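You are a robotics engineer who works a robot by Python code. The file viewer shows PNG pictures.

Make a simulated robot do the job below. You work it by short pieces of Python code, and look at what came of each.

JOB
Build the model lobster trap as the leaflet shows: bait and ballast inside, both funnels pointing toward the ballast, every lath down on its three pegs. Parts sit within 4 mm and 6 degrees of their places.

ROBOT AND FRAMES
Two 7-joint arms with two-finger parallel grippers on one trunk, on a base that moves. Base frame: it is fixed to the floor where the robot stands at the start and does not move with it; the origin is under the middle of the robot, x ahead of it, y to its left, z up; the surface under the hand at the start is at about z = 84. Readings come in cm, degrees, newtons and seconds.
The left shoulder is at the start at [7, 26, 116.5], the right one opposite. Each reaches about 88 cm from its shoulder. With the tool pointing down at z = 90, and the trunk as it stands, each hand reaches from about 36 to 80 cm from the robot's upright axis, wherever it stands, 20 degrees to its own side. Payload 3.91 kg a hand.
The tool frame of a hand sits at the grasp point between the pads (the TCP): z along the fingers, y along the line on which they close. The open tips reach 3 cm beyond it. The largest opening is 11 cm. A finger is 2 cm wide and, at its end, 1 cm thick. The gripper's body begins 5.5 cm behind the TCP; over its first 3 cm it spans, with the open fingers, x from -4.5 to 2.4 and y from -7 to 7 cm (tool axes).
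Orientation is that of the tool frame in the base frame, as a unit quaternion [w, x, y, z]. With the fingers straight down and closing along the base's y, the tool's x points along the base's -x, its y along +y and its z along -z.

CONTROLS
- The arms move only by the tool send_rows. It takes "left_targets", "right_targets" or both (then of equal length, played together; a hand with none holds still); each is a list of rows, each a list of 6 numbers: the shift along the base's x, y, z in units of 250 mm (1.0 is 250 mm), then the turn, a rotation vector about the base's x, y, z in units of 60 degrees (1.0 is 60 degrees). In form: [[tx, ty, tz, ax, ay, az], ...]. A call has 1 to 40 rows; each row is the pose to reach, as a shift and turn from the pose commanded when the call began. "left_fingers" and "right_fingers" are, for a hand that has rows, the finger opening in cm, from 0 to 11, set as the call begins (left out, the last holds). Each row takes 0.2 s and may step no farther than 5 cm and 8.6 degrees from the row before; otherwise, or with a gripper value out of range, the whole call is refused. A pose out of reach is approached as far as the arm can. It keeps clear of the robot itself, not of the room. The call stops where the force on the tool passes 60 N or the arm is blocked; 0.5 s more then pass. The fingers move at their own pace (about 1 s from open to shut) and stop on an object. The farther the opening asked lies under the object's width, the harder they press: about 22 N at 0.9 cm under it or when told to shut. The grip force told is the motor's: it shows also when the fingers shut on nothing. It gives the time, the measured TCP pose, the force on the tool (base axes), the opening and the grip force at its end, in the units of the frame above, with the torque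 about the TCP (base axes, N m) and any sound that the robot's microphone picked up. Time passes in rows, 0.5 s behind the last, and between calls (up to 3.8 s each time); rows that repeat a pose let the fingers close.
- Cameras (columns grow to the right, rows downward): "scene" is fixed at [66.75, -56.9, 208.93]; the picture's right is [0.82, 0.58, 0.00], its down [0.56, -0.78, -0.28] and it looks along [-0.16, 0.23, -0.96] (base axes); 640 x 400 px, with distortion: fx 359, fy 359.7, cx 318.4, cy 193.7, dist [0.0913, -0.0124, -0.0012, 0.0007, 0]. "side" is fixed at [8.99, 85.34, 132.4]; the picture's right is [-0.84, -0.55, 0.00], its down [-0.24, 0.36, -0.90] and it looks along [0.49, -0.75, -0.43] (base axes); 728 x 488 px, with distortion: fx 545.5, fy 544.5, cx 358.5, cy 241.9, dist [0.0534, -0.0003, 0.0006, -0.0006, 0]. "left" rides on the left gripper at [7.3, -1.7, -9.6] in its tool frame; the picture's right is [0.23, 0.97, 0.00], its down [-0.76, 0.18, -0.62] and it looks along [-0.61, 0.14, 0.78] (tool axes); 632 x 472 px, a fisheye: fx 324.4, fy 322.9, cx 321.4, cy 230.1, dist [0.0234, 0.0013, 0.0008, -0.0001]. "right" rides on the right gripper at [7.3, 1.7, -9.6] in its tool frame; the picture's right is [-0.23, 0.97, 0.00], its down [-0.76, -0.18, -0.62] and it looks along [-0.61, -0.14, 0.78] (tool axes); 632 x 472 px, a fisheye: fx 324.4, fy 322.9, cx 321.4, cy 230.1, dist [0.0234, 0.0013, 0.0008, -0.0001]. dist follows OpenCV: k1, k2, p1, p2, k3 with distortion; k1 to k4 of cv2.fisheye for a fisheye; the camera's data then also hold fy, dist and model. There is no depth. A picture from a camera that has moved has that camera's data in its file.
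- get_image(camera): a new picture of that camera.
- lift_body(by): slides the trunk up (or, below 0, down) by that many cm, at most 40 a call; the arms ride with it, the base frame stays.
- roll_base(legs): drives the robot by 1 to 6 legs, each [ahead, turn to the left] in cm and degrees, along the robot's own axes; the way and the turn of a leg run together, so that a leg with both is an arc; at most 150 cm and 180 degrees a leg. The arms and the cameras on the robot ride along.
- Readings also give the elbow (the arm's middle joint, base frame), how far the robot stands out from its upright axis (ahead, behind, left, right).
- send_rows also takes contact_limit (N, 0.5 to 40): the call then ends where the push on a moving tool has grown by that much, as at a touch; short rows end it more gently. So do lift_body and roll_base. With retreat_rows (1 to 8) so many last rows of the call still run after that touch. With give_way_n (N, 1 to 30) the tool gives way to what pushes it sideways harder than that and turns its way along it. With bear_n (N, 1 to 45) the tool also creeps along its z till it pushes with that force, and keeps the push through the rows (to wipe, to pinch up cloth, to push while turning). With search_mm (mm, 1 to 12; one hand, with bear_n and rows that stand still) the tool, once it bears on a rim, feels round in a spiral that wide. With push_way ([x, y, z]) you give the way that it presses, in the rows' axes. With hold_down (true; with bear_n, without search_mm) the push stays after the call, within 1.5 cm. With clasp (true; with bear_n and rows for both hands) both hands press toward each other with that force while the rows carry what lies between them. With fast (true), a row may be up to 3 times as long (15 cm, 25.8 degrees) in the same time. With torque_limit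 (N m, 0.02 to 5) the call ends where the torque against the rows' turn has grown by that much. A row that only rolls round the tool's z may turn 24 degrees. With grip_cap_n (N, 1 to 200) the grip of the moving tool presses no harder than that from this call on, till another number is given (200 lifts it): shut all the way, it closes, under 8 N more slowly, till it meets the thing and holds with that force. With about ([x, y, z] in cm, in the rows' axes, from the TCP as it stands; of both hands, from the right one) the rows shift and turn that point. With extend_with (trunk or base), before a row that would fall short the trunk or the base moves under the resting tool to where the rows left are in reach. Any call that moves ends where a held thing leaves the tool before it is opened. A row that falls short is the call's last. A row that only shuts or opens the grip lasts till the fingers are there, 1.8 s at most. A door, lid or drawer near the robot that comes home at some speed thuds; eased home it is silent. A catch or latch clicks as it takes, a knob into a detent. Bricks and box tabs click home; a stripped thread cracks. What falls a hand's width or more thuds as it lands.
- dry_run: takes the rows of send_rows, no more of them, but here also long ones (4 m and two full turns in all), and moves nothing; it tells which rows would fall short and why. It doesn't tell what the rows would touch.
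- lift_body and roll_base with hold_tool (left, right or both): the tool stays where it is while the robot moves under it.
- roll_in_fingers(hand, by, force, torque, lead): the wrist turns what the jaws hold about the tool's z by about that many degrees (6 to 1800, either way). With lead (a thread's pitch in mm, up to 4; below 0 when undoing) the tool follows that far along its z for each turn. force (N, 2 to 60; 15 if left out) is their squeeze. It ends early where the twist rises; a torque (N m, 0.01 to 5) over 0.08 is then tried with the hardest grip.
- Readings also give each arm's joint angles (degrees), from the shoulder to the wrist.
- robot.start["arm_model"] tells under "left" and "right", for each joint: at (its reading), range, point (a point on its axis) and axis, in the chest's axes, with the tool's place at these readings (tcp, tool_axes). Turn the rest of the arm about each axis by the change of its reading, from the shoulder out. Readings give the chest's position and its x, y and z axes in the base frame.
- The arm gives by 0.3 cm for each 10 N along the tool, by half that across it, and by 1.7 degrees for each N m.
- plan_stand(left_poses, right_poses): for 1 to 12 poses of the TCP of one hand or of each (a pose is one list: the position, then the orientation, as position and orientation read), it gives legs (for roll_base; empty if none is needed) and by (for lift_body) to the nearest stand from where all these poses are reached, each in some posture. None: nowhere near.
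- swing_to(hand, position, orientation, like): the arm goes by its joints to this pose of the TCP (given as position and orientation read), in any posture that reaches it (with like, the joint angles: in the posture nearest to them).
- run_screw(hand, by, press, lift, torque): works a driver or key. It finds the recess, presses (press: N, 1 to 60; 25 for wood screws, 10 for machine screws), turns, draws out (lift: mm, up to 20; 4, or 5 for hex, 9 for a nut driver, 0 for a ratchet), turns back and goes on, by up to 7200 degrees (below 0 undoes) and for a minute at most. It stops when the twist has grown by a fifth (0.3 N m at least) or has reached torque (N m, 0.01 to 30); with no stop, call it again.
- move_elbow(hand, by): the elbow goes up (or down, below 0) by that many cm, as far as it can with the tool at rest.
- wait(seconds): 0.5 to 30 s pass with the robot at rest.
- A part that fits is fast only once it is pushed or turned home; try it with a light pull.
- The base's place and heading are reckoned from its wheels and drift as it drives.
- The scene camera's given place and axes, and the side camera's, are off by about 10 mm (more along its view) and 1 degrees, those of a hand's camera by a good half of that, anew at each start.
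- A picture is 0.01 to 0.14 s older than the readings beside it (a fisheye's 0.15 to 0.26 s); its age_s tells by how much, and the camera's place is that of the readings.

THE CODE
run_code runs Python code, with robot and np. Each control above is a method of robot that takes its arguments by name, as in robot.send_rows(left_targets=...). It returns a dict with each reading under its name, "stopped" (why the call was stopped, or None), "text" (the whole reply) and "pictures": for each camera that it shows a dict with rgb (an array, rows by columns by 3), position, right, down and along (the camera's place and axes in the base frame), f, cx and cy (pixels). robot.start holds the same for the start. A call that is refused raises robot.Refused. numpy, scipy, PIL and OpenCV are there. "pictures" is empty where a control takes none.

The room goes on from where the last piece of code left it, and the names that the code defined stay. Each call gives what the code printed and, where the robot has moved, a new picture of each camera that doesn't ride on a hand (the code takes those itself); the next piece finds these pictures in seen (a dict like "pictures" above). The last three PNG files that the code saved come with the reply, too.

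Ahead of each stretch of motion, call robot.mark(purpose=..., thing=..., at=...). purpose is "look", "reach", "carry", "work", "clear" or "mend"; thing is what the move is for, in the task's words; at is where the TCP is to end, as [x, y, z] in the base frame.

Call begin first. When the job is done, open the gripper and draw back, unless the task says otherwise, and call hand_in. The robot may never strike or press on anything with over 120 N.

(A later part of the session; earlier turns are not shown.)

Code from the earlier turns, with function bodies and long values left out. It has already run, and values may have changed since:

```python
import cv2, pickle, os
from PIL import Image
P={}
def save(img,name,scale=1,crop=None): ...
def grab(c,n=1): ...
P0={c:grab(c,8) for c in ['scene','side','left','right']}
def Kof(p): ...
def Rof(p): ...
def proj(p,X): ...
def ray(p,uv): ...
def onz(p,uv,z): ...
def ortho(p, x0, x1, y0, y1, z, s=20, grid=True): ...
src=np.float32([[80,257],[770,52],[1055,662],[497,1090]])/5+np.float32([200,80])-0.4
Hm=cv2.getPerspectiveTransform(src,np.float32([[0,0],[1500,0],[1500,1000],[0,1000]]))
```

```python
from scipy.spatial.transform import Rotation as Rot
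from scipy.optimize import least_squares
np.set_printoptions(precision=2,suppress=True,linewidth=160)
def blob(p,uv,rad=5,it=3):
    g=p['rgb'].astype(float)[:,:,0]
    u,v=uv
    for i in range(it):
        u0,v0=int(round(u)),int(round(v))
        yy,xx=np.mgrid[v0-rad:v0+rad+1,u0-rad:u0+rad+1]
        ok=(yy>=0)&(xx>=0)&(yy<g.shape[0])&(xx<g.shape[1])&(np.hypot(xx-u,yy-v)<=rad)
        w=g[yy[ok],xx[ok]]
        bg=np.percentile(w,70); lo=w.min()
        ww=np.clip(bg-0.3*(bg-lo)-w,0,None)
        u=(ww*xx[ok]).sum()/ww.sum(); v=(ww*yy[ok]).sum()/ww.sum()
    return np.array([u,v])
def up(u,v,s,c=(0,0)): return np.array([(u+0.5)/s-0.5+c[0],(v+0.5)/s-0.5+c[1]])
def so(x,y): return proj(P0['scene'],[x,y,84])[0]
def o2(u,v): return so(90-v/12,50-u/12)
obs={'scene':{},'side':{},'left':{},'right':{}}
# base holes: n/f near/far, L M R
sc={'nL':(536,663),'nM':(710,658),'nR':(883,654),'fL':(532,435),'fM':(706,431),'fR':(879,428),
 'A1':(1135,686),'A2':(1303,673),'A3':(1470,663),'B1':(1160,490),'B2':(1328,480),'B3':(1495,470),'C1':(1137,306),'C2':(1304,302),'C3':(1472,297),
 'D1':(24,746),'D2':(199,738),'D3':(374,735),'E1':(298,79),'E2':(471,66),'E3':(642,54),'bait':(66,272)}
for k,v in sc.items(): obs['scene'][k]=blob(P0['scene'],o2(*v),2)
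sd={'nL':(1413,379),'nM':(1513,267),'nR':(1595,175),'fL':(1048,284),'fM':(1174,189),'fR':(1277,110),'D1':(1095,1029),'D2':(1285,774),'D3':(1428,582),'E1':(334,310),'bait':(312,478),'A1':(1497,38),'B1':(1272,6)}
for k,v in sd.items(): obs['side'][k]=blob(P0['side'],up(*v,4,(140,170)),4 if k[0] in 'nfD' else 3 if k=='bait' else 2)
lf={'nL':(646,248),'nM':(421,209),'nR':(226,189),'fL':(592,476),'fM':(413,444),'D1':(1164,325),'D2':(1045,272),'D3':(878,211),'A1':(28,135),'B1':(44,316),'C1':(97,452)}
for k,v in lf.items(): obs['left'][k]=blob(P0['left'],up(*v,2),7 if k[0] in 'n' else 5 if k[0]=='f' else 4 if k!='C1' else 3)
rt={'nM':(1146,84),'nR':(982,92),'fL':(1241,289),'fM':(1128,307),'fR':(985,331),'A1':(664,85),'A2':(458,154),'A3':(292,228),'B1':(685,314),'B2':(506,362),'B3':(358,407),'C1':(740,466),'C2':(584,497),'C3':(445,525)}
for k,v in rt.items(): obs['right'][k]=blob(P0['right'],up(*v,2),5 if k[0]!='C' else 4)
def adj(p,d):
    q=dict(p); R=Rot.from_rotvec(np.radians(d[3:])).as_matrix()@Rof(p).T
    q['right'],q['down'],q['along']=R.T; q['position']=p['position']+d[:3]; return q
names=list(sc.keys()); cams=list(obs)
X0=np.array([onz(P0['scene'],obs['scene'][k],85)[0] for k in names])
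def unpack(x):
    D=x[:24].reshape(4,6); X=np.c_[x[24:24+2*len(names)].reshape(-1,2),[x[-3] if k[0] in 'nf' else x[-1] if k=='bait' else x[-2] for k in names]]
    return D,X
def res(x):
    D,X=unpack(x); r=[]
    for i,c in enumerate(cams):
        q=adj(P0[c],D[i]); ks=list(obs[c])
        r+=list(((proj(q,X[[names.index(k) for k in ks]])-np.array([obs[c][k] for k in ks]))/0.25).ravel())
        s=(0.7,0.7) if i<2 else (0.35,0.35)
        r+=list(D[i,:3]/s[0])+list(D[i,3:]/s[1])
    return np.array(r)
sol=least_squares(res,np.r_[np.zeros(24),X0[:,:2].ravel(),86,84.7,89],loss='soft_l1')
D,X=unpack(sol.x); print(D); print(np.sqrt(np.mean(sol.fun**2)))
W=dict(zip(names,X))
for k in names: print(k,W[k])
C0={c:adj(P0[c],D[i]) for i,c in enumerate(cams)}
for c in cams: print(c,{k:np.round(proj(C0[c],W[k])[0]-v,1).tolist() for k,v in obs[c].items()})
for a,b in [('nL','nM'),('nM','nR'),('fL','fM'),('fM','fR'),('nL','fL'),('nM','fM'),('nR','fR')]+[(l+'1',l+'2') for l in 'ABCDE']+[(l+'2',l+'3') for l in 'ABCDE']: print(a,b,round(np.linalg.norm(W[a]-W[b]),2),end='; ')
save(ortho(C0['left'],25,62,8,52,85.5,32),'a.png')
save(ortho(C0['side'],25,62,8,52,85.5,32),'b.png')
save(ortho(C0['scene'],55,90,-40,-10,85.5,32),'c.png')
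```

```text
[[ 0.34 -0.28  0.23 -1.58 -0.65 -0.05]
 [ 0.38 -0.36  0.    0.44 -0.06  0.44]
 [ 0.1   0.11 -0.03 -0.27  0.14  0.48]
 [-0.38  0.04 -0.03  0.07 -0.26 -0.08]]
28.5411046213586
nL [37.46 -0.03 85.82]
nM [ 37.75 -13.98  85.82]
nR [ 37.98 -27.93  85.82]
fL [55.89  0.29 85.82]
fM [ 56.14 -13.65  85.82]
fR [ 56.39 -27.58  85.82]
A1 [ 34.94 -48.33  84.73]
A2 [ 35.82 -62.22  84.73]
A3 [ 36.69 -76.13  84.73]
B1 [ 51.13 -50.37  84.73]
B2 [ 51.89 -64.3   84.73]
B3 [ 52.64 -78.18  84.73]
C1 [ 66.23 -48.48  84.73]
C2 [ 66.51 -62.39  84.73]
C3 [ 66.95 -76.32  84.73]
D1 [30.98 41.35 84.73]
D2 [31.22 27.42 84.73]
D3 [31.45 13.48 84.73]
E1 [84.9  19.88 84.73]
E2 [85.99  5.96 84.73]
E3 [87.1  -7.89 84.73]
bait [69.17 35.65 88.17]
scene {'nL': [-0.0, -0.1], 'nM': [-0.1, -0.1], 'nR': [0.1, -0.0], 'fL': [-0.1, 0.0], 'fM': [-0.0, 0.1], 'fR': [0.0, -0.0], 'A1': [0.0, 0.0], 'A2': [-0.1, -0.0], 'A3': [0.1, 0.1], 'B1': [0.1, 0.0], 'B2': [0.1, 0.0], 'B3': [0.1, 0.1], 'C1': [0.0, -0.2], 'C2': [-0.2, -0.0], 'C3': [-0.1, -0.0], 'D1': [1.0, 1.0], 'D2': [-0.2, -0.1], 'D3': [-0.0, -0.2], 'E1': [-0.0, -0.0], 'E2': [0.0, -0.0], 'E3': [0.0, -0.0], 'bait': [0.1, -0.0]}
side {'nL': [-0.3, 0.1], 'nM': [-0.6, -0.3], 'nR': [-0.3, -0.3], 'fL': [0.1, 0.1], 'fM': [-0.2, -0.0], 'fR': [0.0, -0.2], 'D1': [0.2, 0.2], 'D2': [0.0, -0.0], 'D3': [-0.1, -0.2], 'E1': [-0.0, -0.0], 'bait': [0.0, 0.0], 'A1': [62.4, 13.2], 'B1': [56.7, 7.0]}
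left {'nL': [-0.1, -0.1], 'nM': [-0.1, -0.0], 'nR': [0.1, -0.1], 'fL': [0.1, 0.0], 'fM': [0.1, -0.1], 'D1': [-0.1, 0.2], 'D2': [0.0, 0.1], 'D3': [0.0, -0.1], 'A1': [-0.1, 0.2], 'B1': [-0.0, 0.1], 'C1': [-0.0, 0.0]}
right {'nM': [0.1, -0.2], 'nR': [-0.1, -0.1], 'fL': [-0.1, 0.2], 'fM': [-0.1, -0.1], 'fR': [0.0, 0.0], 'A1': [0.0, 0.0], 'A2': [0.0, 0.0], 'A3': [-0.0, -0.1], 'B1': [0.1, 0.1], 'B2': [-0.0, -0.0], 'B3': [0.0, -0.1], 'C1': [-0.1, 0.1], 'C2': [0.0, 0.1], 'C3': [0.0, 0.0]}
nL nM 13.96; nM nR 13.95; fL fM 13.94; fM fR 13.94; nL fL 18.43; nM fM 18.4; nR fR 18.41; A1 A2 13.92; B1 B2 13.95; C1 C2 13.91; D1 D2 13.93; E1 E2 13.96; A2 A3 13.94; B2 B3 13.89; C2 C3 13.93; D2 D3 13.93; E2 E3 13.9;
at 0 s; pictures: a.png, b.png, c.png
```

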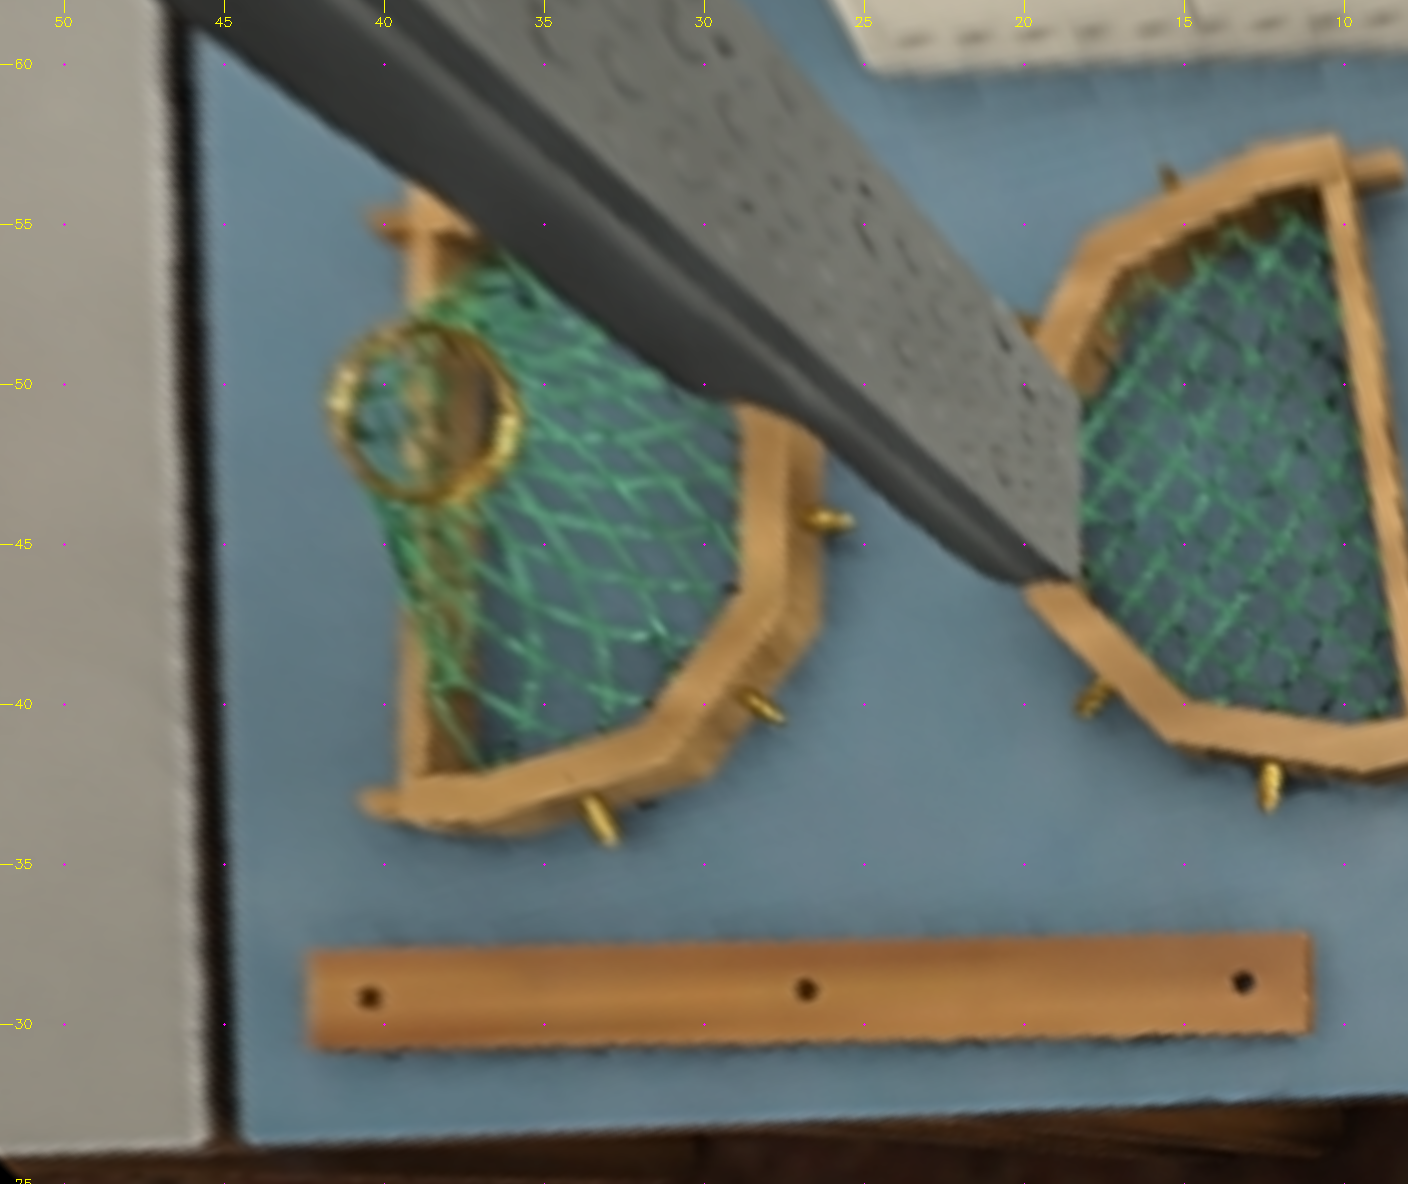

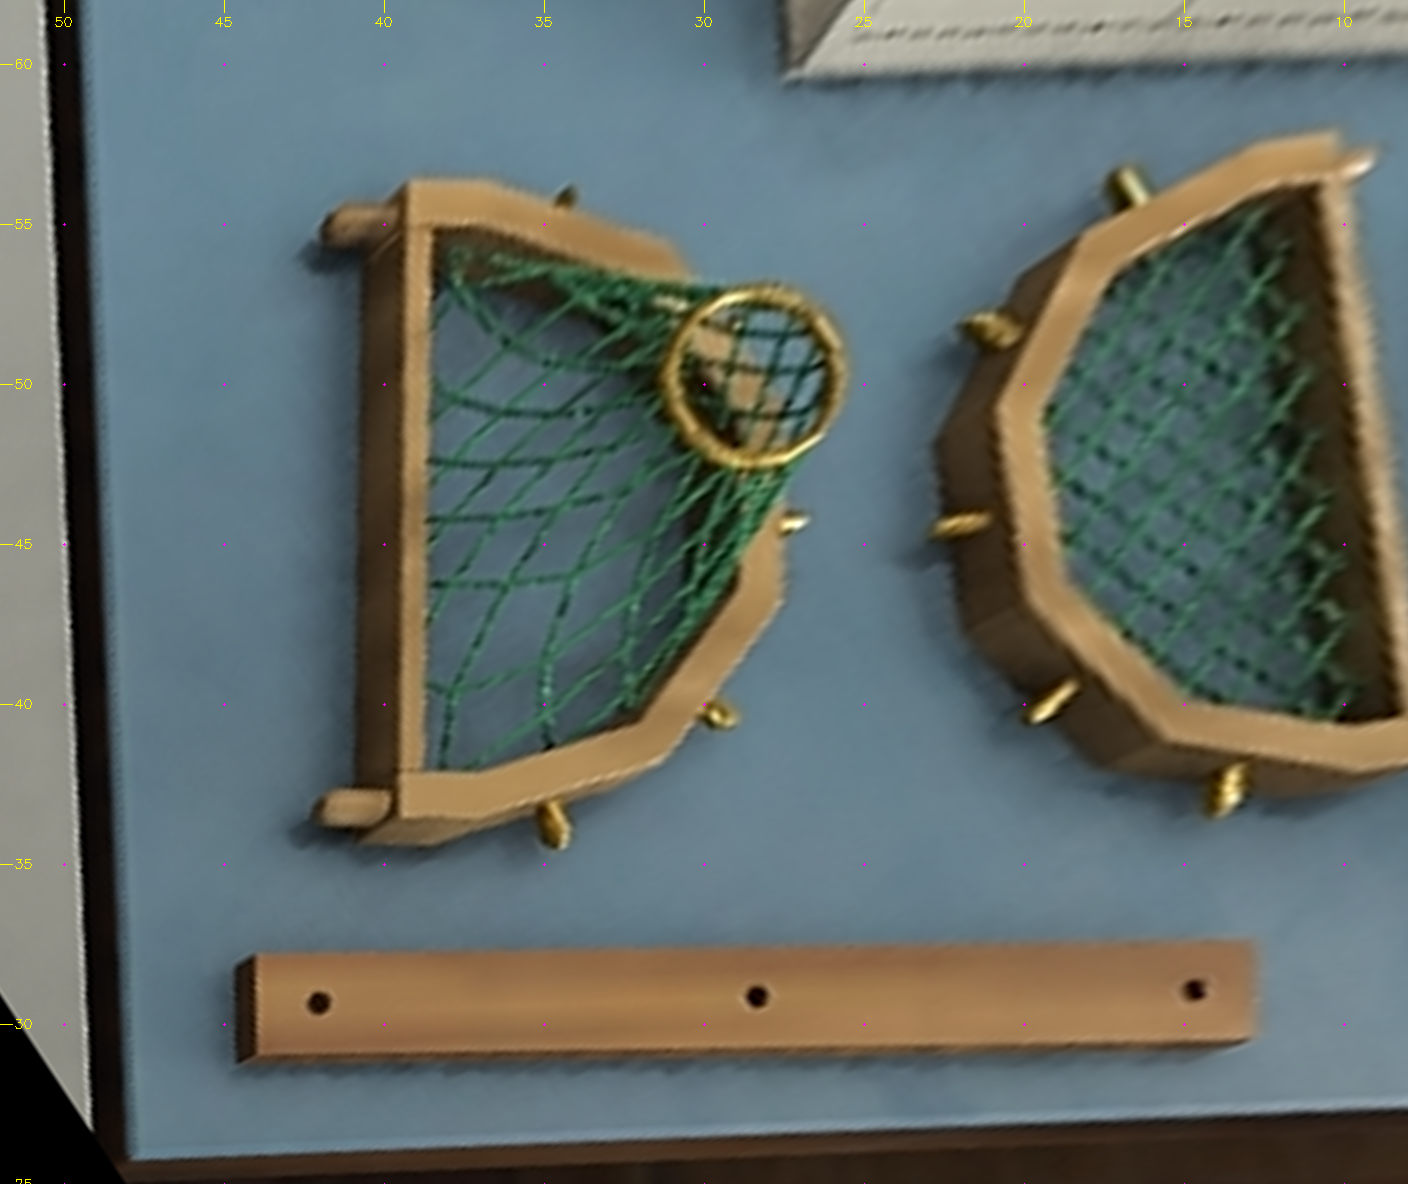

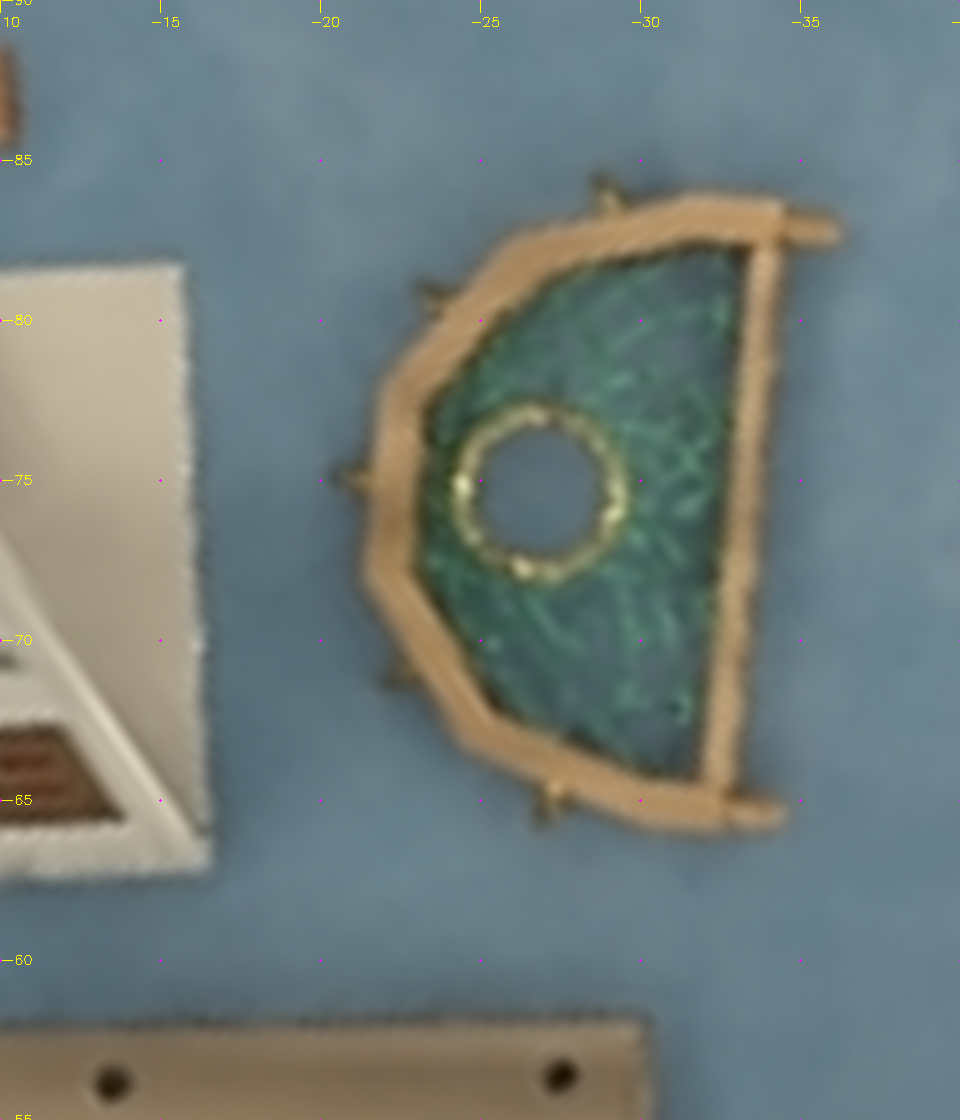

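```python
obs['side']['C1']=obs['side'].pop('B1'); obs['side']['B1']=obs['side'].pop('A1'); obs['scene'].pop('D1')
sol=least_squares(res,sol.x,loss='soft_l1')
D,X=unpack(sol.x); print(D); print(np.sqrt(np.mean(sol.fun**2)))
W=dict(zip(names,X))
for k in names: print(k,W[k],end='; ')
Cold=C0
C0={c:adj(P0[c],D[i]) for i,c in enumerate(cams)}
def tri(lst):
    A=np.zeros((3,3)); b=np.zeros(3)
    for p,uv in lst:
        d=ray(p,uv)[0]; M=np.eye(3)-np.outer(d,d); A+=M; b+=M@p['position']
    X=np.linalg.solve(A,b)
    return X,[round(float(np.linalg.norm(proj(p,X)[0]-uv)),1) for p,uv in lst]
def oo(c,u,v,x1,y1,z,s): return proj(Cold[c],[x1-v/s,y1-u/s,z])[0]
L=lambda u,v:(C0['left'],oo('left',u,v,62,52,85.5,32))
S=lambda u,v:(C0['side'],oo('side',u,v,62,52,85.5,32))
print()
print('ring',tri([L(425,414),S(753,376)]))
print('F corner near',tri([L(398,820),S(398,818)]))
print('F foot near',tri([L(360,800),S(315,810)]))
print('F foot far',tri([L(368,222),S(322,230)]))
print('peg72',tri([L(613,843),S(560,846)]))
print('peg36',tri([L(783,720),S(735,722)]))
print('peg0',tri([L(853,521),S(808,521)]))
print('N vertex',tri([L(1168,740),S(1165,738)]))
print('N corner',tri([L(1338,135),S(1336,133)]))
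print('N peg',tri([L(1270,810),S(1218,815)]),tri([L(1078,714),S(1028,720)]))
Sc=lambda u,v:(C0['scene'],o2(u,v)); Sd=lambda u,v:(C0['side'],up(u,v,4,(140,170))); S5=lambda u,v:(C0['side'],up(u,v,5,(200,80)))
Lf=lambda u,v:(C0['left'],up(u,v,2)); Rt=lambda u,v:(C0['right'],up(u,v,2))
print('spike top',tri([Sd(1311,158),Lf(460,393),Rt(1226,222)]))
print('spike foot',tri([Sd(1302,257),Lf(479,349),Rt(1184,200)]))
print('leaf BL',tri([Sd(638,511),Sc(225,373),Lf(859,555)]))
print('leaf BR',tri([Sd(1083,177),Sc(744,348),Lf(390,492),Rt(1085,370)]))
print('leaf TR',tri([S5(770,52),Sc(605,125)]))
print('leaf TL',tri([S5(80,257),(C0['scene'],np.array([506.5,71]))]))
print('leaf foot back',onz(C0['scene'],o2(734,118),84),onz(C0['side'],up(303,400,4,(140,170)),84))
print('base corner',tri([Sd(1428,412),Lf(692,229)]),tri([Sd(996,294),Lf(620,495)]))
print('brick',tri([Sd(172,378),Sc(160,100)]),tri([Sd(66,392),Sc(104,68)]))
save(P0['scene']['rgb'],'a.png',10,(440,55,530,125))
save(P0['side']['rgb'],'b.png',10,(140,250,250,330))
save(ortho(C0['right'],33,60,-32,-5,86.2,40),'c.png')
```

```text
[[ 0.61 -0.18  0.25 -1.62 -0.51 -0.04]
 [ 0.41 -0.34 -0.41  0.2  -0.09  0.45]
 [ 0.06  0.08 -0.01 -0.22  0.09  0.46]
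 [-0.41  0.04  0.04  0.1  -0.23 -0.13]]
0.4022087967996669
nL [37.45 -0.04 85.91]; nM [ 37.72 -13.97  85.91]; nR [ 37.95 -27.91  85.91]; fL [55.87  0.28 85.91]; fM [ 56.12 -13.65  85.91]; fR [ 56.37 -27.59  85.91]; A1 [ 34.89 -48.3   84.74]; A2 [ 35.77 -62.21  84.74]; A3 [ 36.62 -76.13  84.74]; B1 [ 51.08 -50.36  84.74]; B2 [ 51.85 -64.3   84.74]; B3 [ 52.58 -78.18  84.74]; C1 [ 66.21 -48.48  84.74]; C2 [ 66.47 -62.39  84.74]; C3 [ 66.9  -76.32  84.74]; D1 [30.98 41.37 84.74]; D2 [31.22 27.44 84.74]; D3 [31.46 13.49 84.74]; E1 [84.83 19.85 84.74]; E2 [85.93  5.94 84.74]; E3 [87.04 -7.9  84.74]; bait [69.08 35.63 88.13]; 
ring (array([46.27, 33.9 , 89.95]), [0.1, 0.2])
F corner near (array([36.39, 39.6 , 85.52]), [0.0, 0.1])
F foot near (array([37.15, 41.53, 84.83]), [0.6, 0.8])
F foot far (array([55.53, 41.26, 84.82]), [0.6, 0.9])
peg72 (array([35.95, 33.66, 84.7 ]), [0.2, 0.3])
peg36 (array([39.85, 28.18, 84.76]), [0.2, 0.2])
peg0 (array([46.18, 25.91, 84.81]), [0.2, 0.2])
N vertex (array([38.94, 15.54, 85.47]), [0.2, 0.2])
N corner (array([57.85, 10.2 , 85.49]), [0.0, 0.1])
N peg (array([37.  , 12.67, 84.68]), [0.3, 0.2]) (array([40.02, 18.77, 84.72]), [0.0, 0.0])
spike top (array([46.82, -9.3 , 91.28]), [0.2, 0.8, 0.5])
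spike foot (array([46.81, -9.22, 86.01]), [0.4, 0.5, 0.9])
leaf BL (array([60.87, 25.79, 84.31]), [0.1, 0.1, 0.2])
leaf BR (array([ 62.9 , -16.08,  84.34]), [0.6, 0.3, 0.9, 0.3])
leaf TR (array([ 78.13, -15.73, 110.17]), [1.0, 0.8])
leaf TL (array([ 75.93,  26.24, 110.32]), [0.9, 0.5])
leaf foot back [[ 81.82 -15.18  84.  ]] [[80.19 26.27 84.  ]]
base corner (array([35.71,  2.4 , 85.82]), [0.4, 0.6]) (array([57.35,  2.74, 85.9 ]), [0.3, 0.3])
brick (array([83.23, 30.36, 85.92]), [2.3, 1.3]) (array([85.57, 34.28, 86.38]), [1.2, 0.6])
at 0 s; pictures: a.png, b.png, c.png
```

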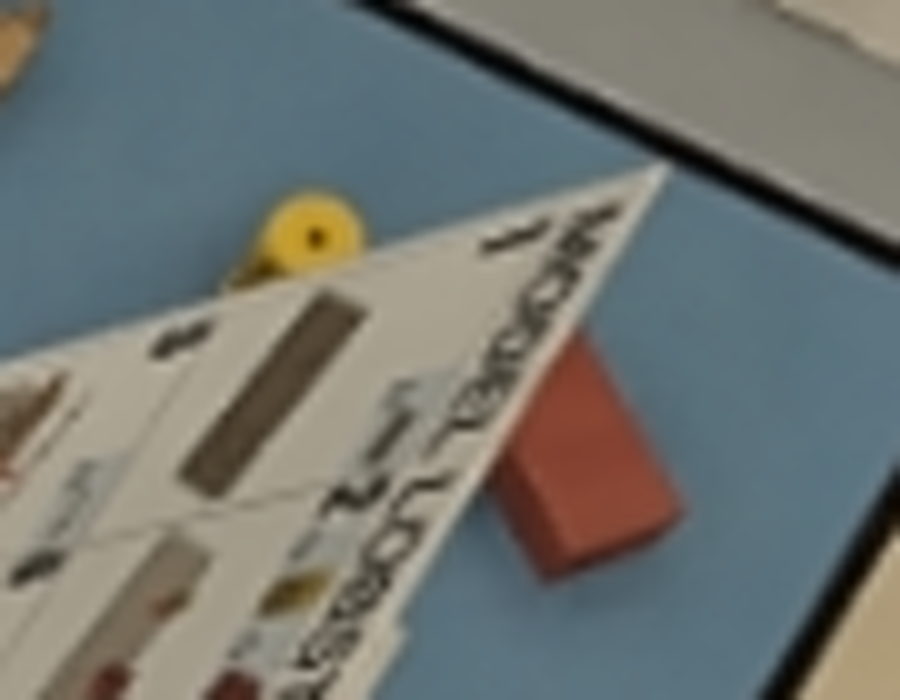

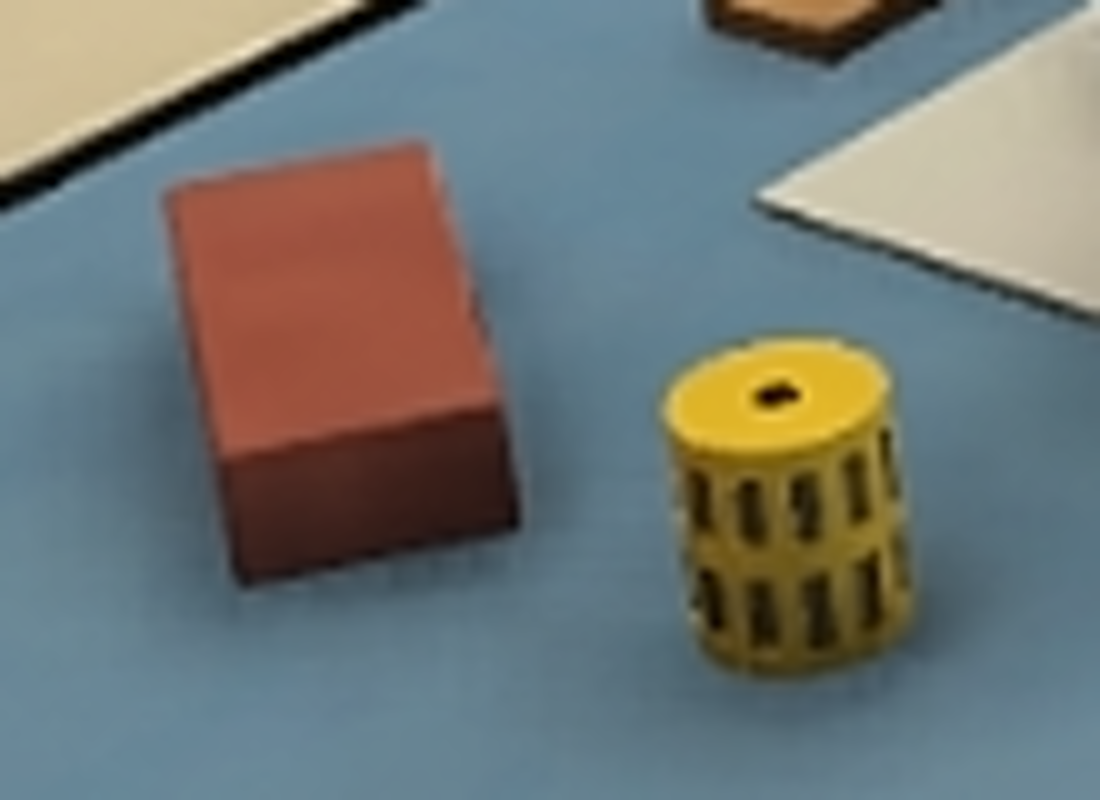

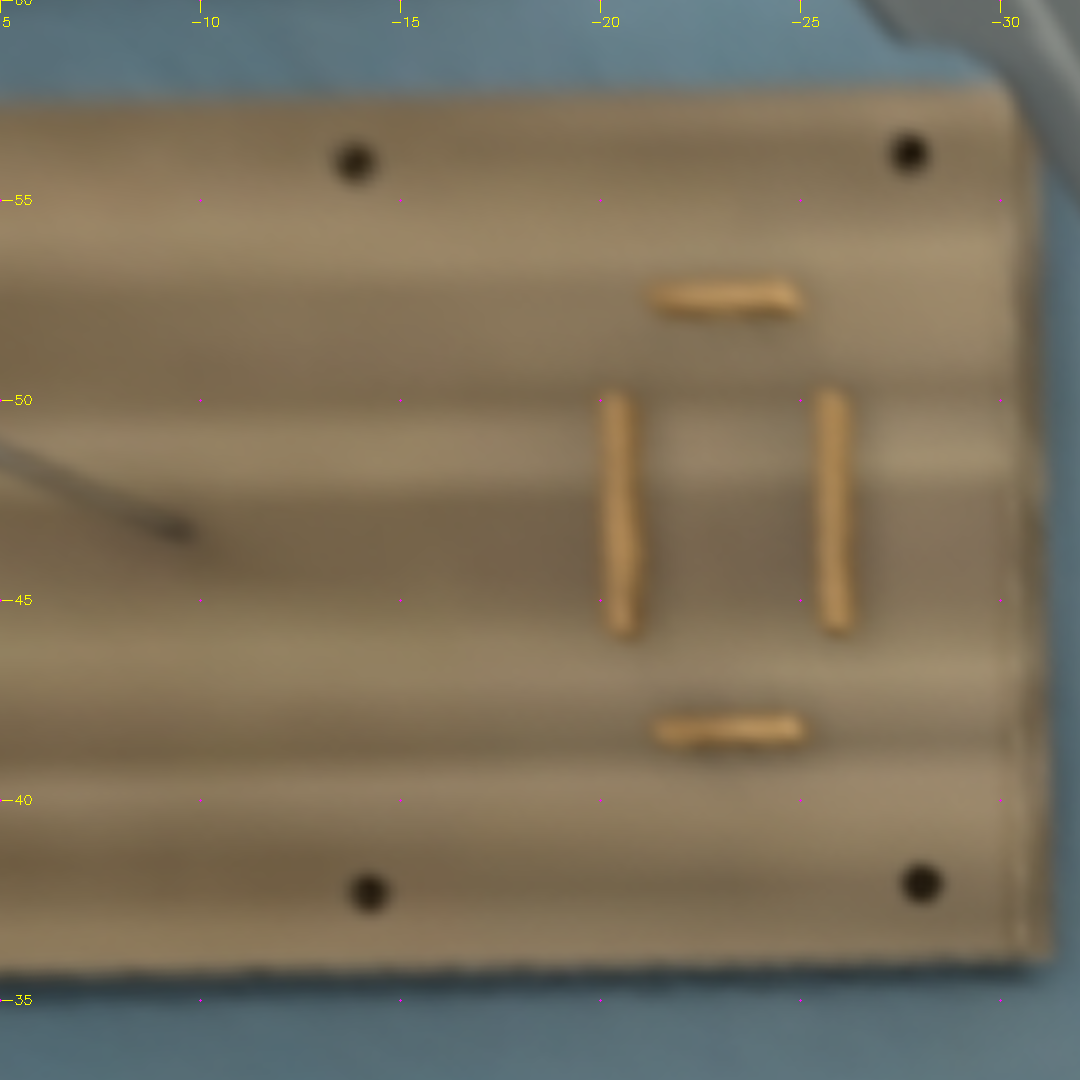

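```python
save(P0['side']['rgb'],'a.png',5,(480,0,728,300))
save(P0['scene']['rgb'],'b.png',4,(70,0,400,260))
AM=robot.start['arm_model']
def fk(h,q,full=False):
    m=AM[h]; R=np.eye(3); t=np.zeros(3); pts=[]; axs=[]
    for i in range(7):
        a=np.array(m['axis'][i]); a=a/np.linalg.norm(a); p=np.array(m['point'][i])
        pts.append(R@p+t); axs.append(R@a)
        Ri=Rot.from_rotvec(a*np.radians(q[i]-m['at'][i])).as_matrix()
        t=R@(p-Ri@p)+t; R=R@Ri
    T=R@np.array(m['tcp'])+t; Rt_=R@np.array(m['tool_axes']).T
    return (T,Rt_,np.array(pts),np.array(axs)) if full else (T,Rt_)
for h in ['left','right']:
    T,R_,pts,axs=fk(h,np.zeros(7),True); print(h,T,'\n',R_,'\n',pts,'\n',axs)
print(onz(C0['side'],[[567,366]],0), onz(C0['side'],[[622,220]],0))
print('table edge',onz(C0['side'],[[433,478],[630,150]],84), onz(C0['scene'],[[153,345],[388,10]],84))
print('brick',[onz(C0['side'],up(*p,10,(140,250)),86.5)[0] for p in [(166,190),(429,141),(499,400),(221,459)]],[onz(C0['side'],up(*p,10,(140,250)),83.95)[0] for p in [(519,528),(242,585)]])
print([onz(C0['scene'],up(*p,10,(440,55)),86.5)[0] for p in [(683,513),(573,560)]])
print('bait',[onz(C0['side'],up(*p,10,(140,250)),88.13)[0] for p in [(666,410),(890,383),(776,395)]])
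import inspect
print([m for m in dir(robot) if not m.startswith('_')])
```

```text
left [  7.    26.02 -87.8 ] 
 [[-1. -0.  0.]
 [-0.  1. -0.]
 [-0. -0. -1.]] 
 [[  6.99  18.8    0.  ]
 [  6.99  26.04  -0.  ]
 [  7.    26.04 -11.36]
 [ 10.1   26.04 -37.84]
 [  6.99  26.03 -61.05]
 [  7.    26.03 -68.8 ]
 [  7.    26.02 -74.3 ]] 
 [[ 0. -1.  0.]
 [ 1. -0.  0.]
 [-0.  0.  1.]
 [ 0. -1.  0.]
 [ 1.  0.  0.]
 [ 0. -1.  0.]
 [-0.  0.  1.]]
right [  7.   -26.03 -87.8 ] 
 [[-1.  0.  0.]
 [ 0.  1. -0.]
 [-0. -0. -1.]] 
 [[  6.99 -18.75   0.01]
 [  6.99 -25.99   0.01]
 [  6.98 -25.99 -11.34]
 [ 10.09 -26.   -37.83]
 [  6.99 -26.01 -61.05]
 [  7.   -26.01 -68.8 ]
 [  7.   -26.01 -74.3 ]] 
 [[ 0. -1.  0.]
 [-1. -0. -0.]
 [ 0. -0. -1.]
 [-0. -1.  0.]
 [-1.  0. -0.]
 [-0. -1.  0.]
 [ 0. -0. -1.]]
[[ 36.72 -96.38   0.  ]] [[  46.67 -254.75    0.  ]]
table edge [[ 26.14  45.9   84.  ]
 [ 31.55 -96.98  84.  ]] [[  33.55 -102.2    84.  ]
 [  26.7    46.55   84.  ]]
brick [array([85.36, 34.63, 86.5 ]), array([83.01, 30.94, 86.5 ]), array([74.93, 36.35, 86.5 ]), array([77.16, 39.98, 86.5 ])] [array([75.09, 36.23, 83.95]), array([77.46, 39.82, 83.95])]
[array([85.42, 34.44, 86.5 ]), array([83.17, 30.7 , 86.5 ])]
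bait [array([70.17, 36.89, 88.13]), array([67.86, 34.4 , 88.13]), array([69.08, 35.64, 88.13])]
['Refused', 'start']
at 0 s; pictures: a.png, b.png
```

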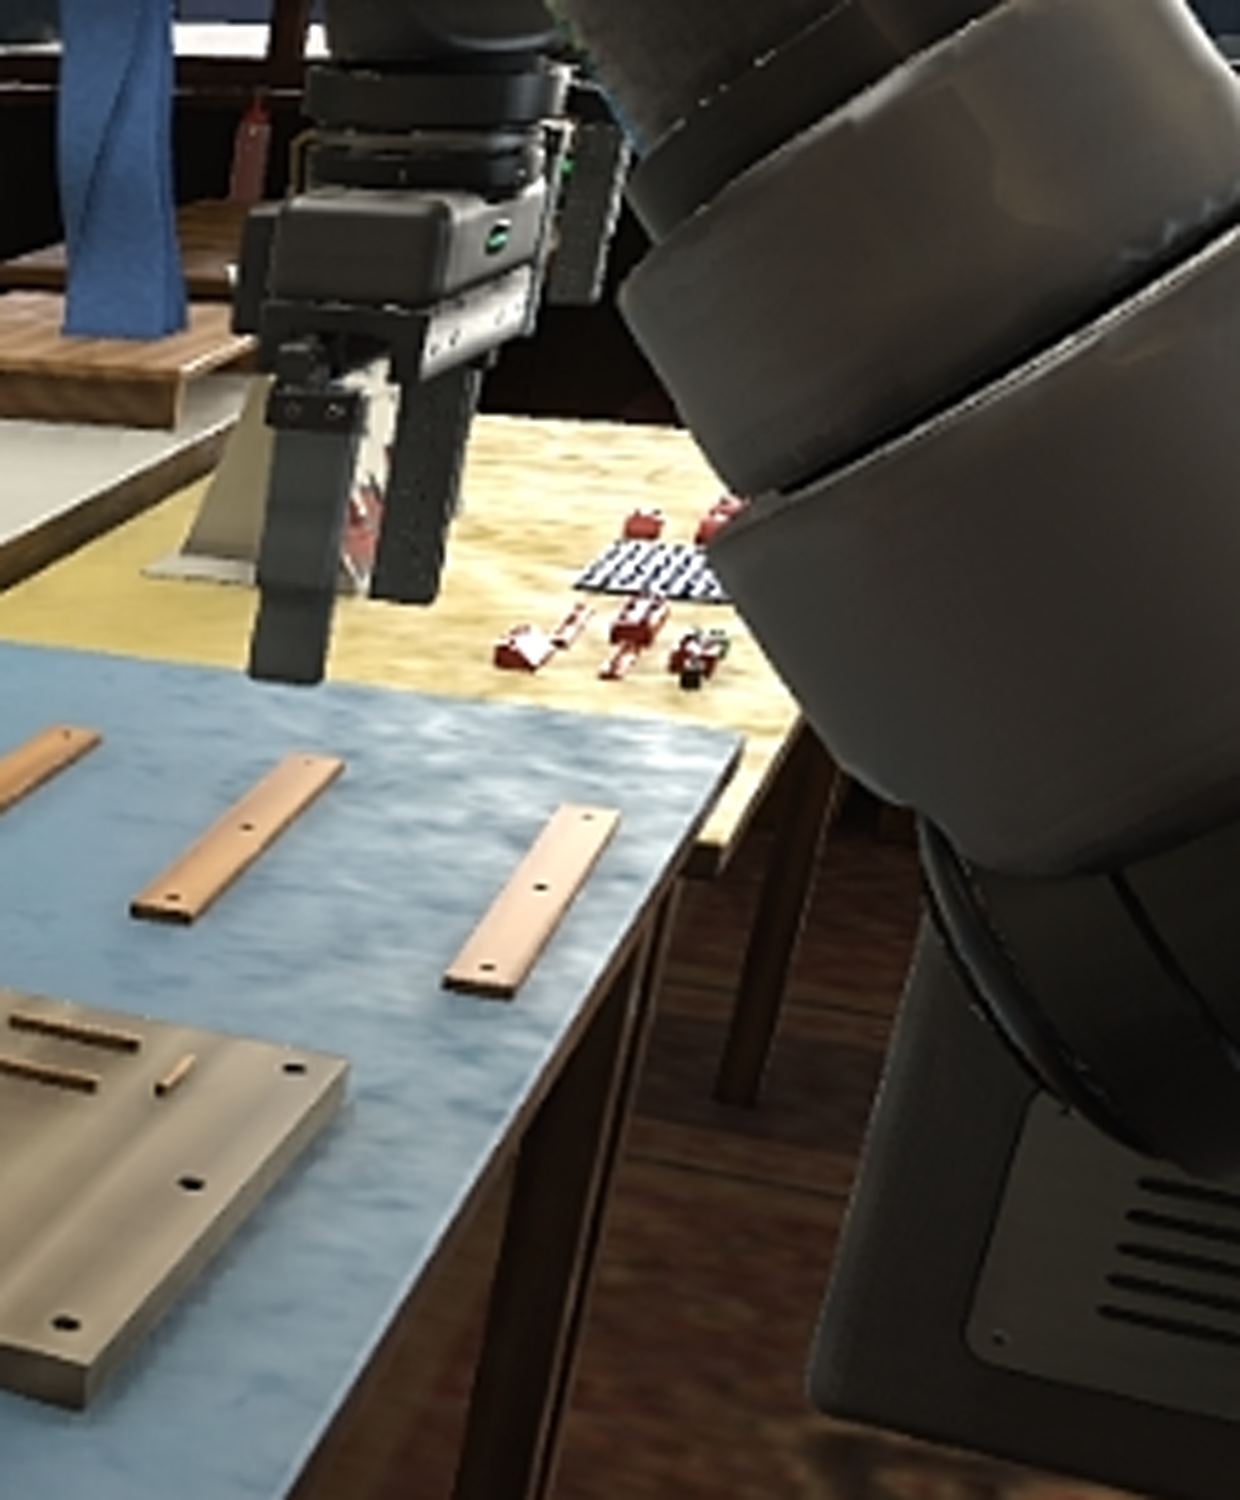

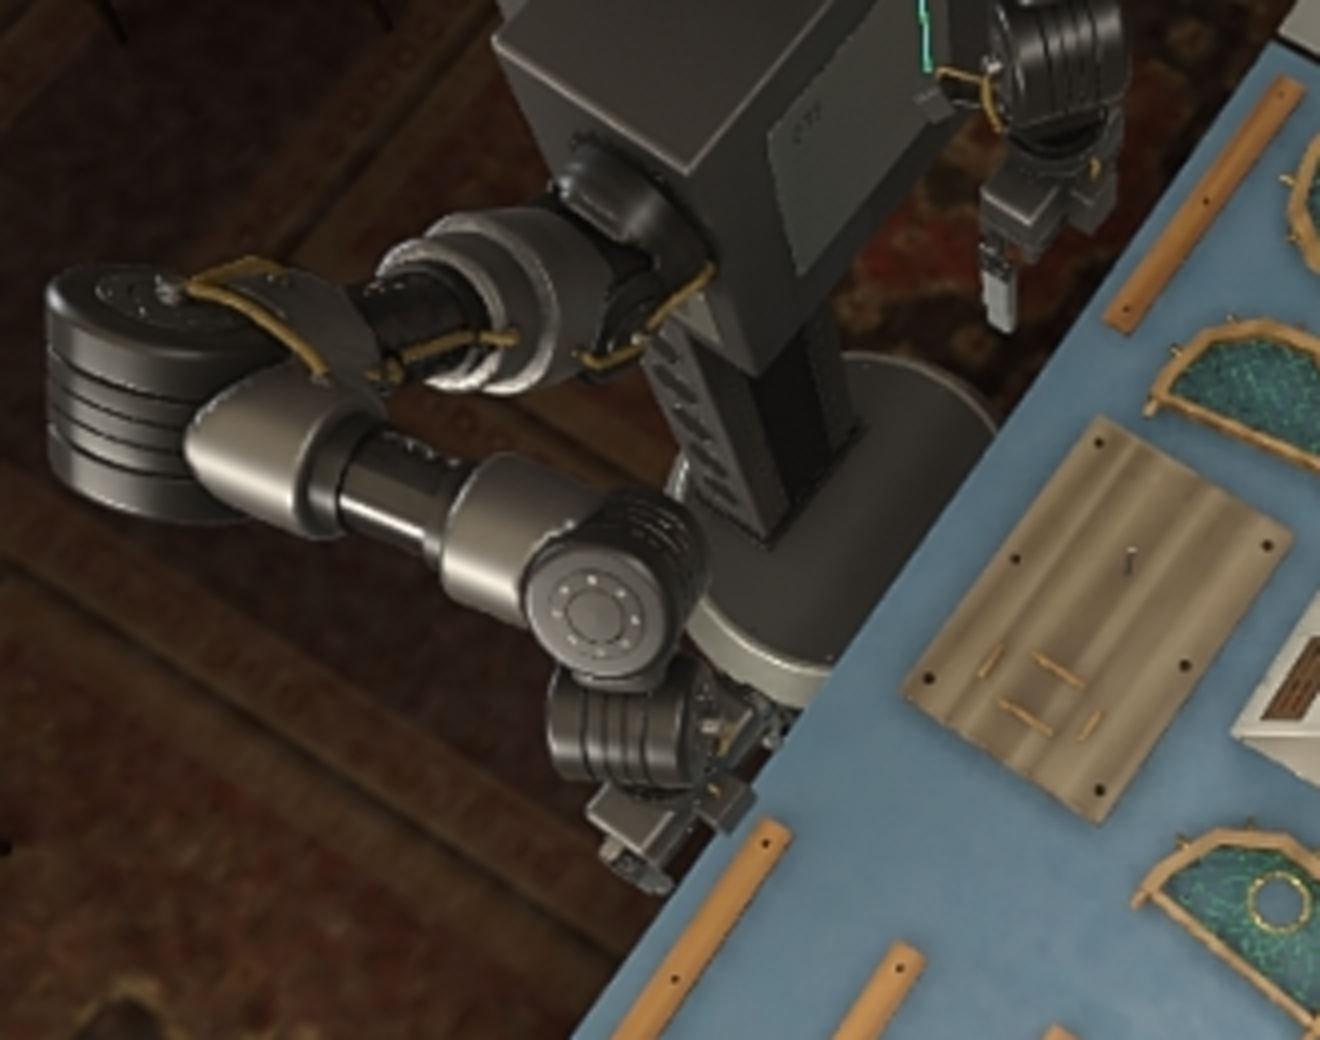

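```python
def q2R(q): return Rot.from_quat([q[1],q[2],q[3],q[0]]).as_matrix()
def R2q(R):
    q=Rot.from_matrix(R).as_quat(); return [float(q[3]),float(q[0]),float(q[1]),float(q[2])]
def boxedges(lo,hi):
    c=np.array([[x,y,z] for x in (lo[0],hi[0]) for y in (lo[1],hi[1]) for z in (lo[2],hi[2])],float)
    return [(c[i],c[j]) for i in range(8) for j in range(i+1,8) if bin(i^j).count('1')==1]
def view(p,crop,s):
    im=cv2.resize(p['rgb'][crop[1]:crop[3],crop[0]:crop[2]],None,fx=s,fy=s,interpolation=cv2.INTER_CUBIC); return np.ascontiguousarray(im)
def dline(im,p,a,b,crop,s,col=(255,0,0),n=8):
    uv=(proj(p,np.linspace(a,b,n))-np.array(crop[:2])+0.5)*s-0.5
    cv2.polylines(im,[np.round(uv*16).astype(np.int32)],False,col,1,cv2.LINE_AA,4)
def gboxes(h,w):
    sy=-1 if h=='left' else 1
    return [((-1,w/2,-0.0),(1,w/2+1,3)),((-1,-w/2-1,-0.0),(1,-w/2,3)),((-1.1,w/2,-5.5),(1.1,w/2+1.5,0)),((-1.1,-w/2-1.5,-5.5),(1.1,-w/2,0)),
      ((-2.4,-7,-10.5),(2.4,7,-5.5)),((-4.5,-3,-10.5),(-2.4,3,-6)),((5.3,sy*1.7-2,-13),(9.3,sy*1.7+2,-9))]
st=robot.start
T=np.array(st['left_position']); R=q2R(st['left_orientation'])
crop=(500,0,640,150); im=view(C0['side'],crop,8)
for lo,hi in gboxes('left',11):
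    for a,b in boxedges(lo,hi): dline(im,C0['side'],T+R@a,T+R@b,crop,8)
save(im,'a.png')
crop=(270,0,380,100); im=view(C0['scene'],crop,10); im=(255*(im/255.)**0.6).astype(np.uint8)
for lo,hi in gboxes('left',11):
    for a,b in boxedges(lo,hi): dline(im,C0['scene'],T+R@a,T+R@b,crop,10)
save(im,'b.png')
crop=(0,0,632,472); im=view(C0['left'],crop,2.5)
for lo,hi in gboxes('left',11)[:5]:
    for a,b in boxedges(lo,hi): dline(im,C0['left'],T+R@a,T+R@b,crop,2.5)
save(im,'c.png')
```

```text
at 0 s; pictures: a.png, b.png, c.png
```

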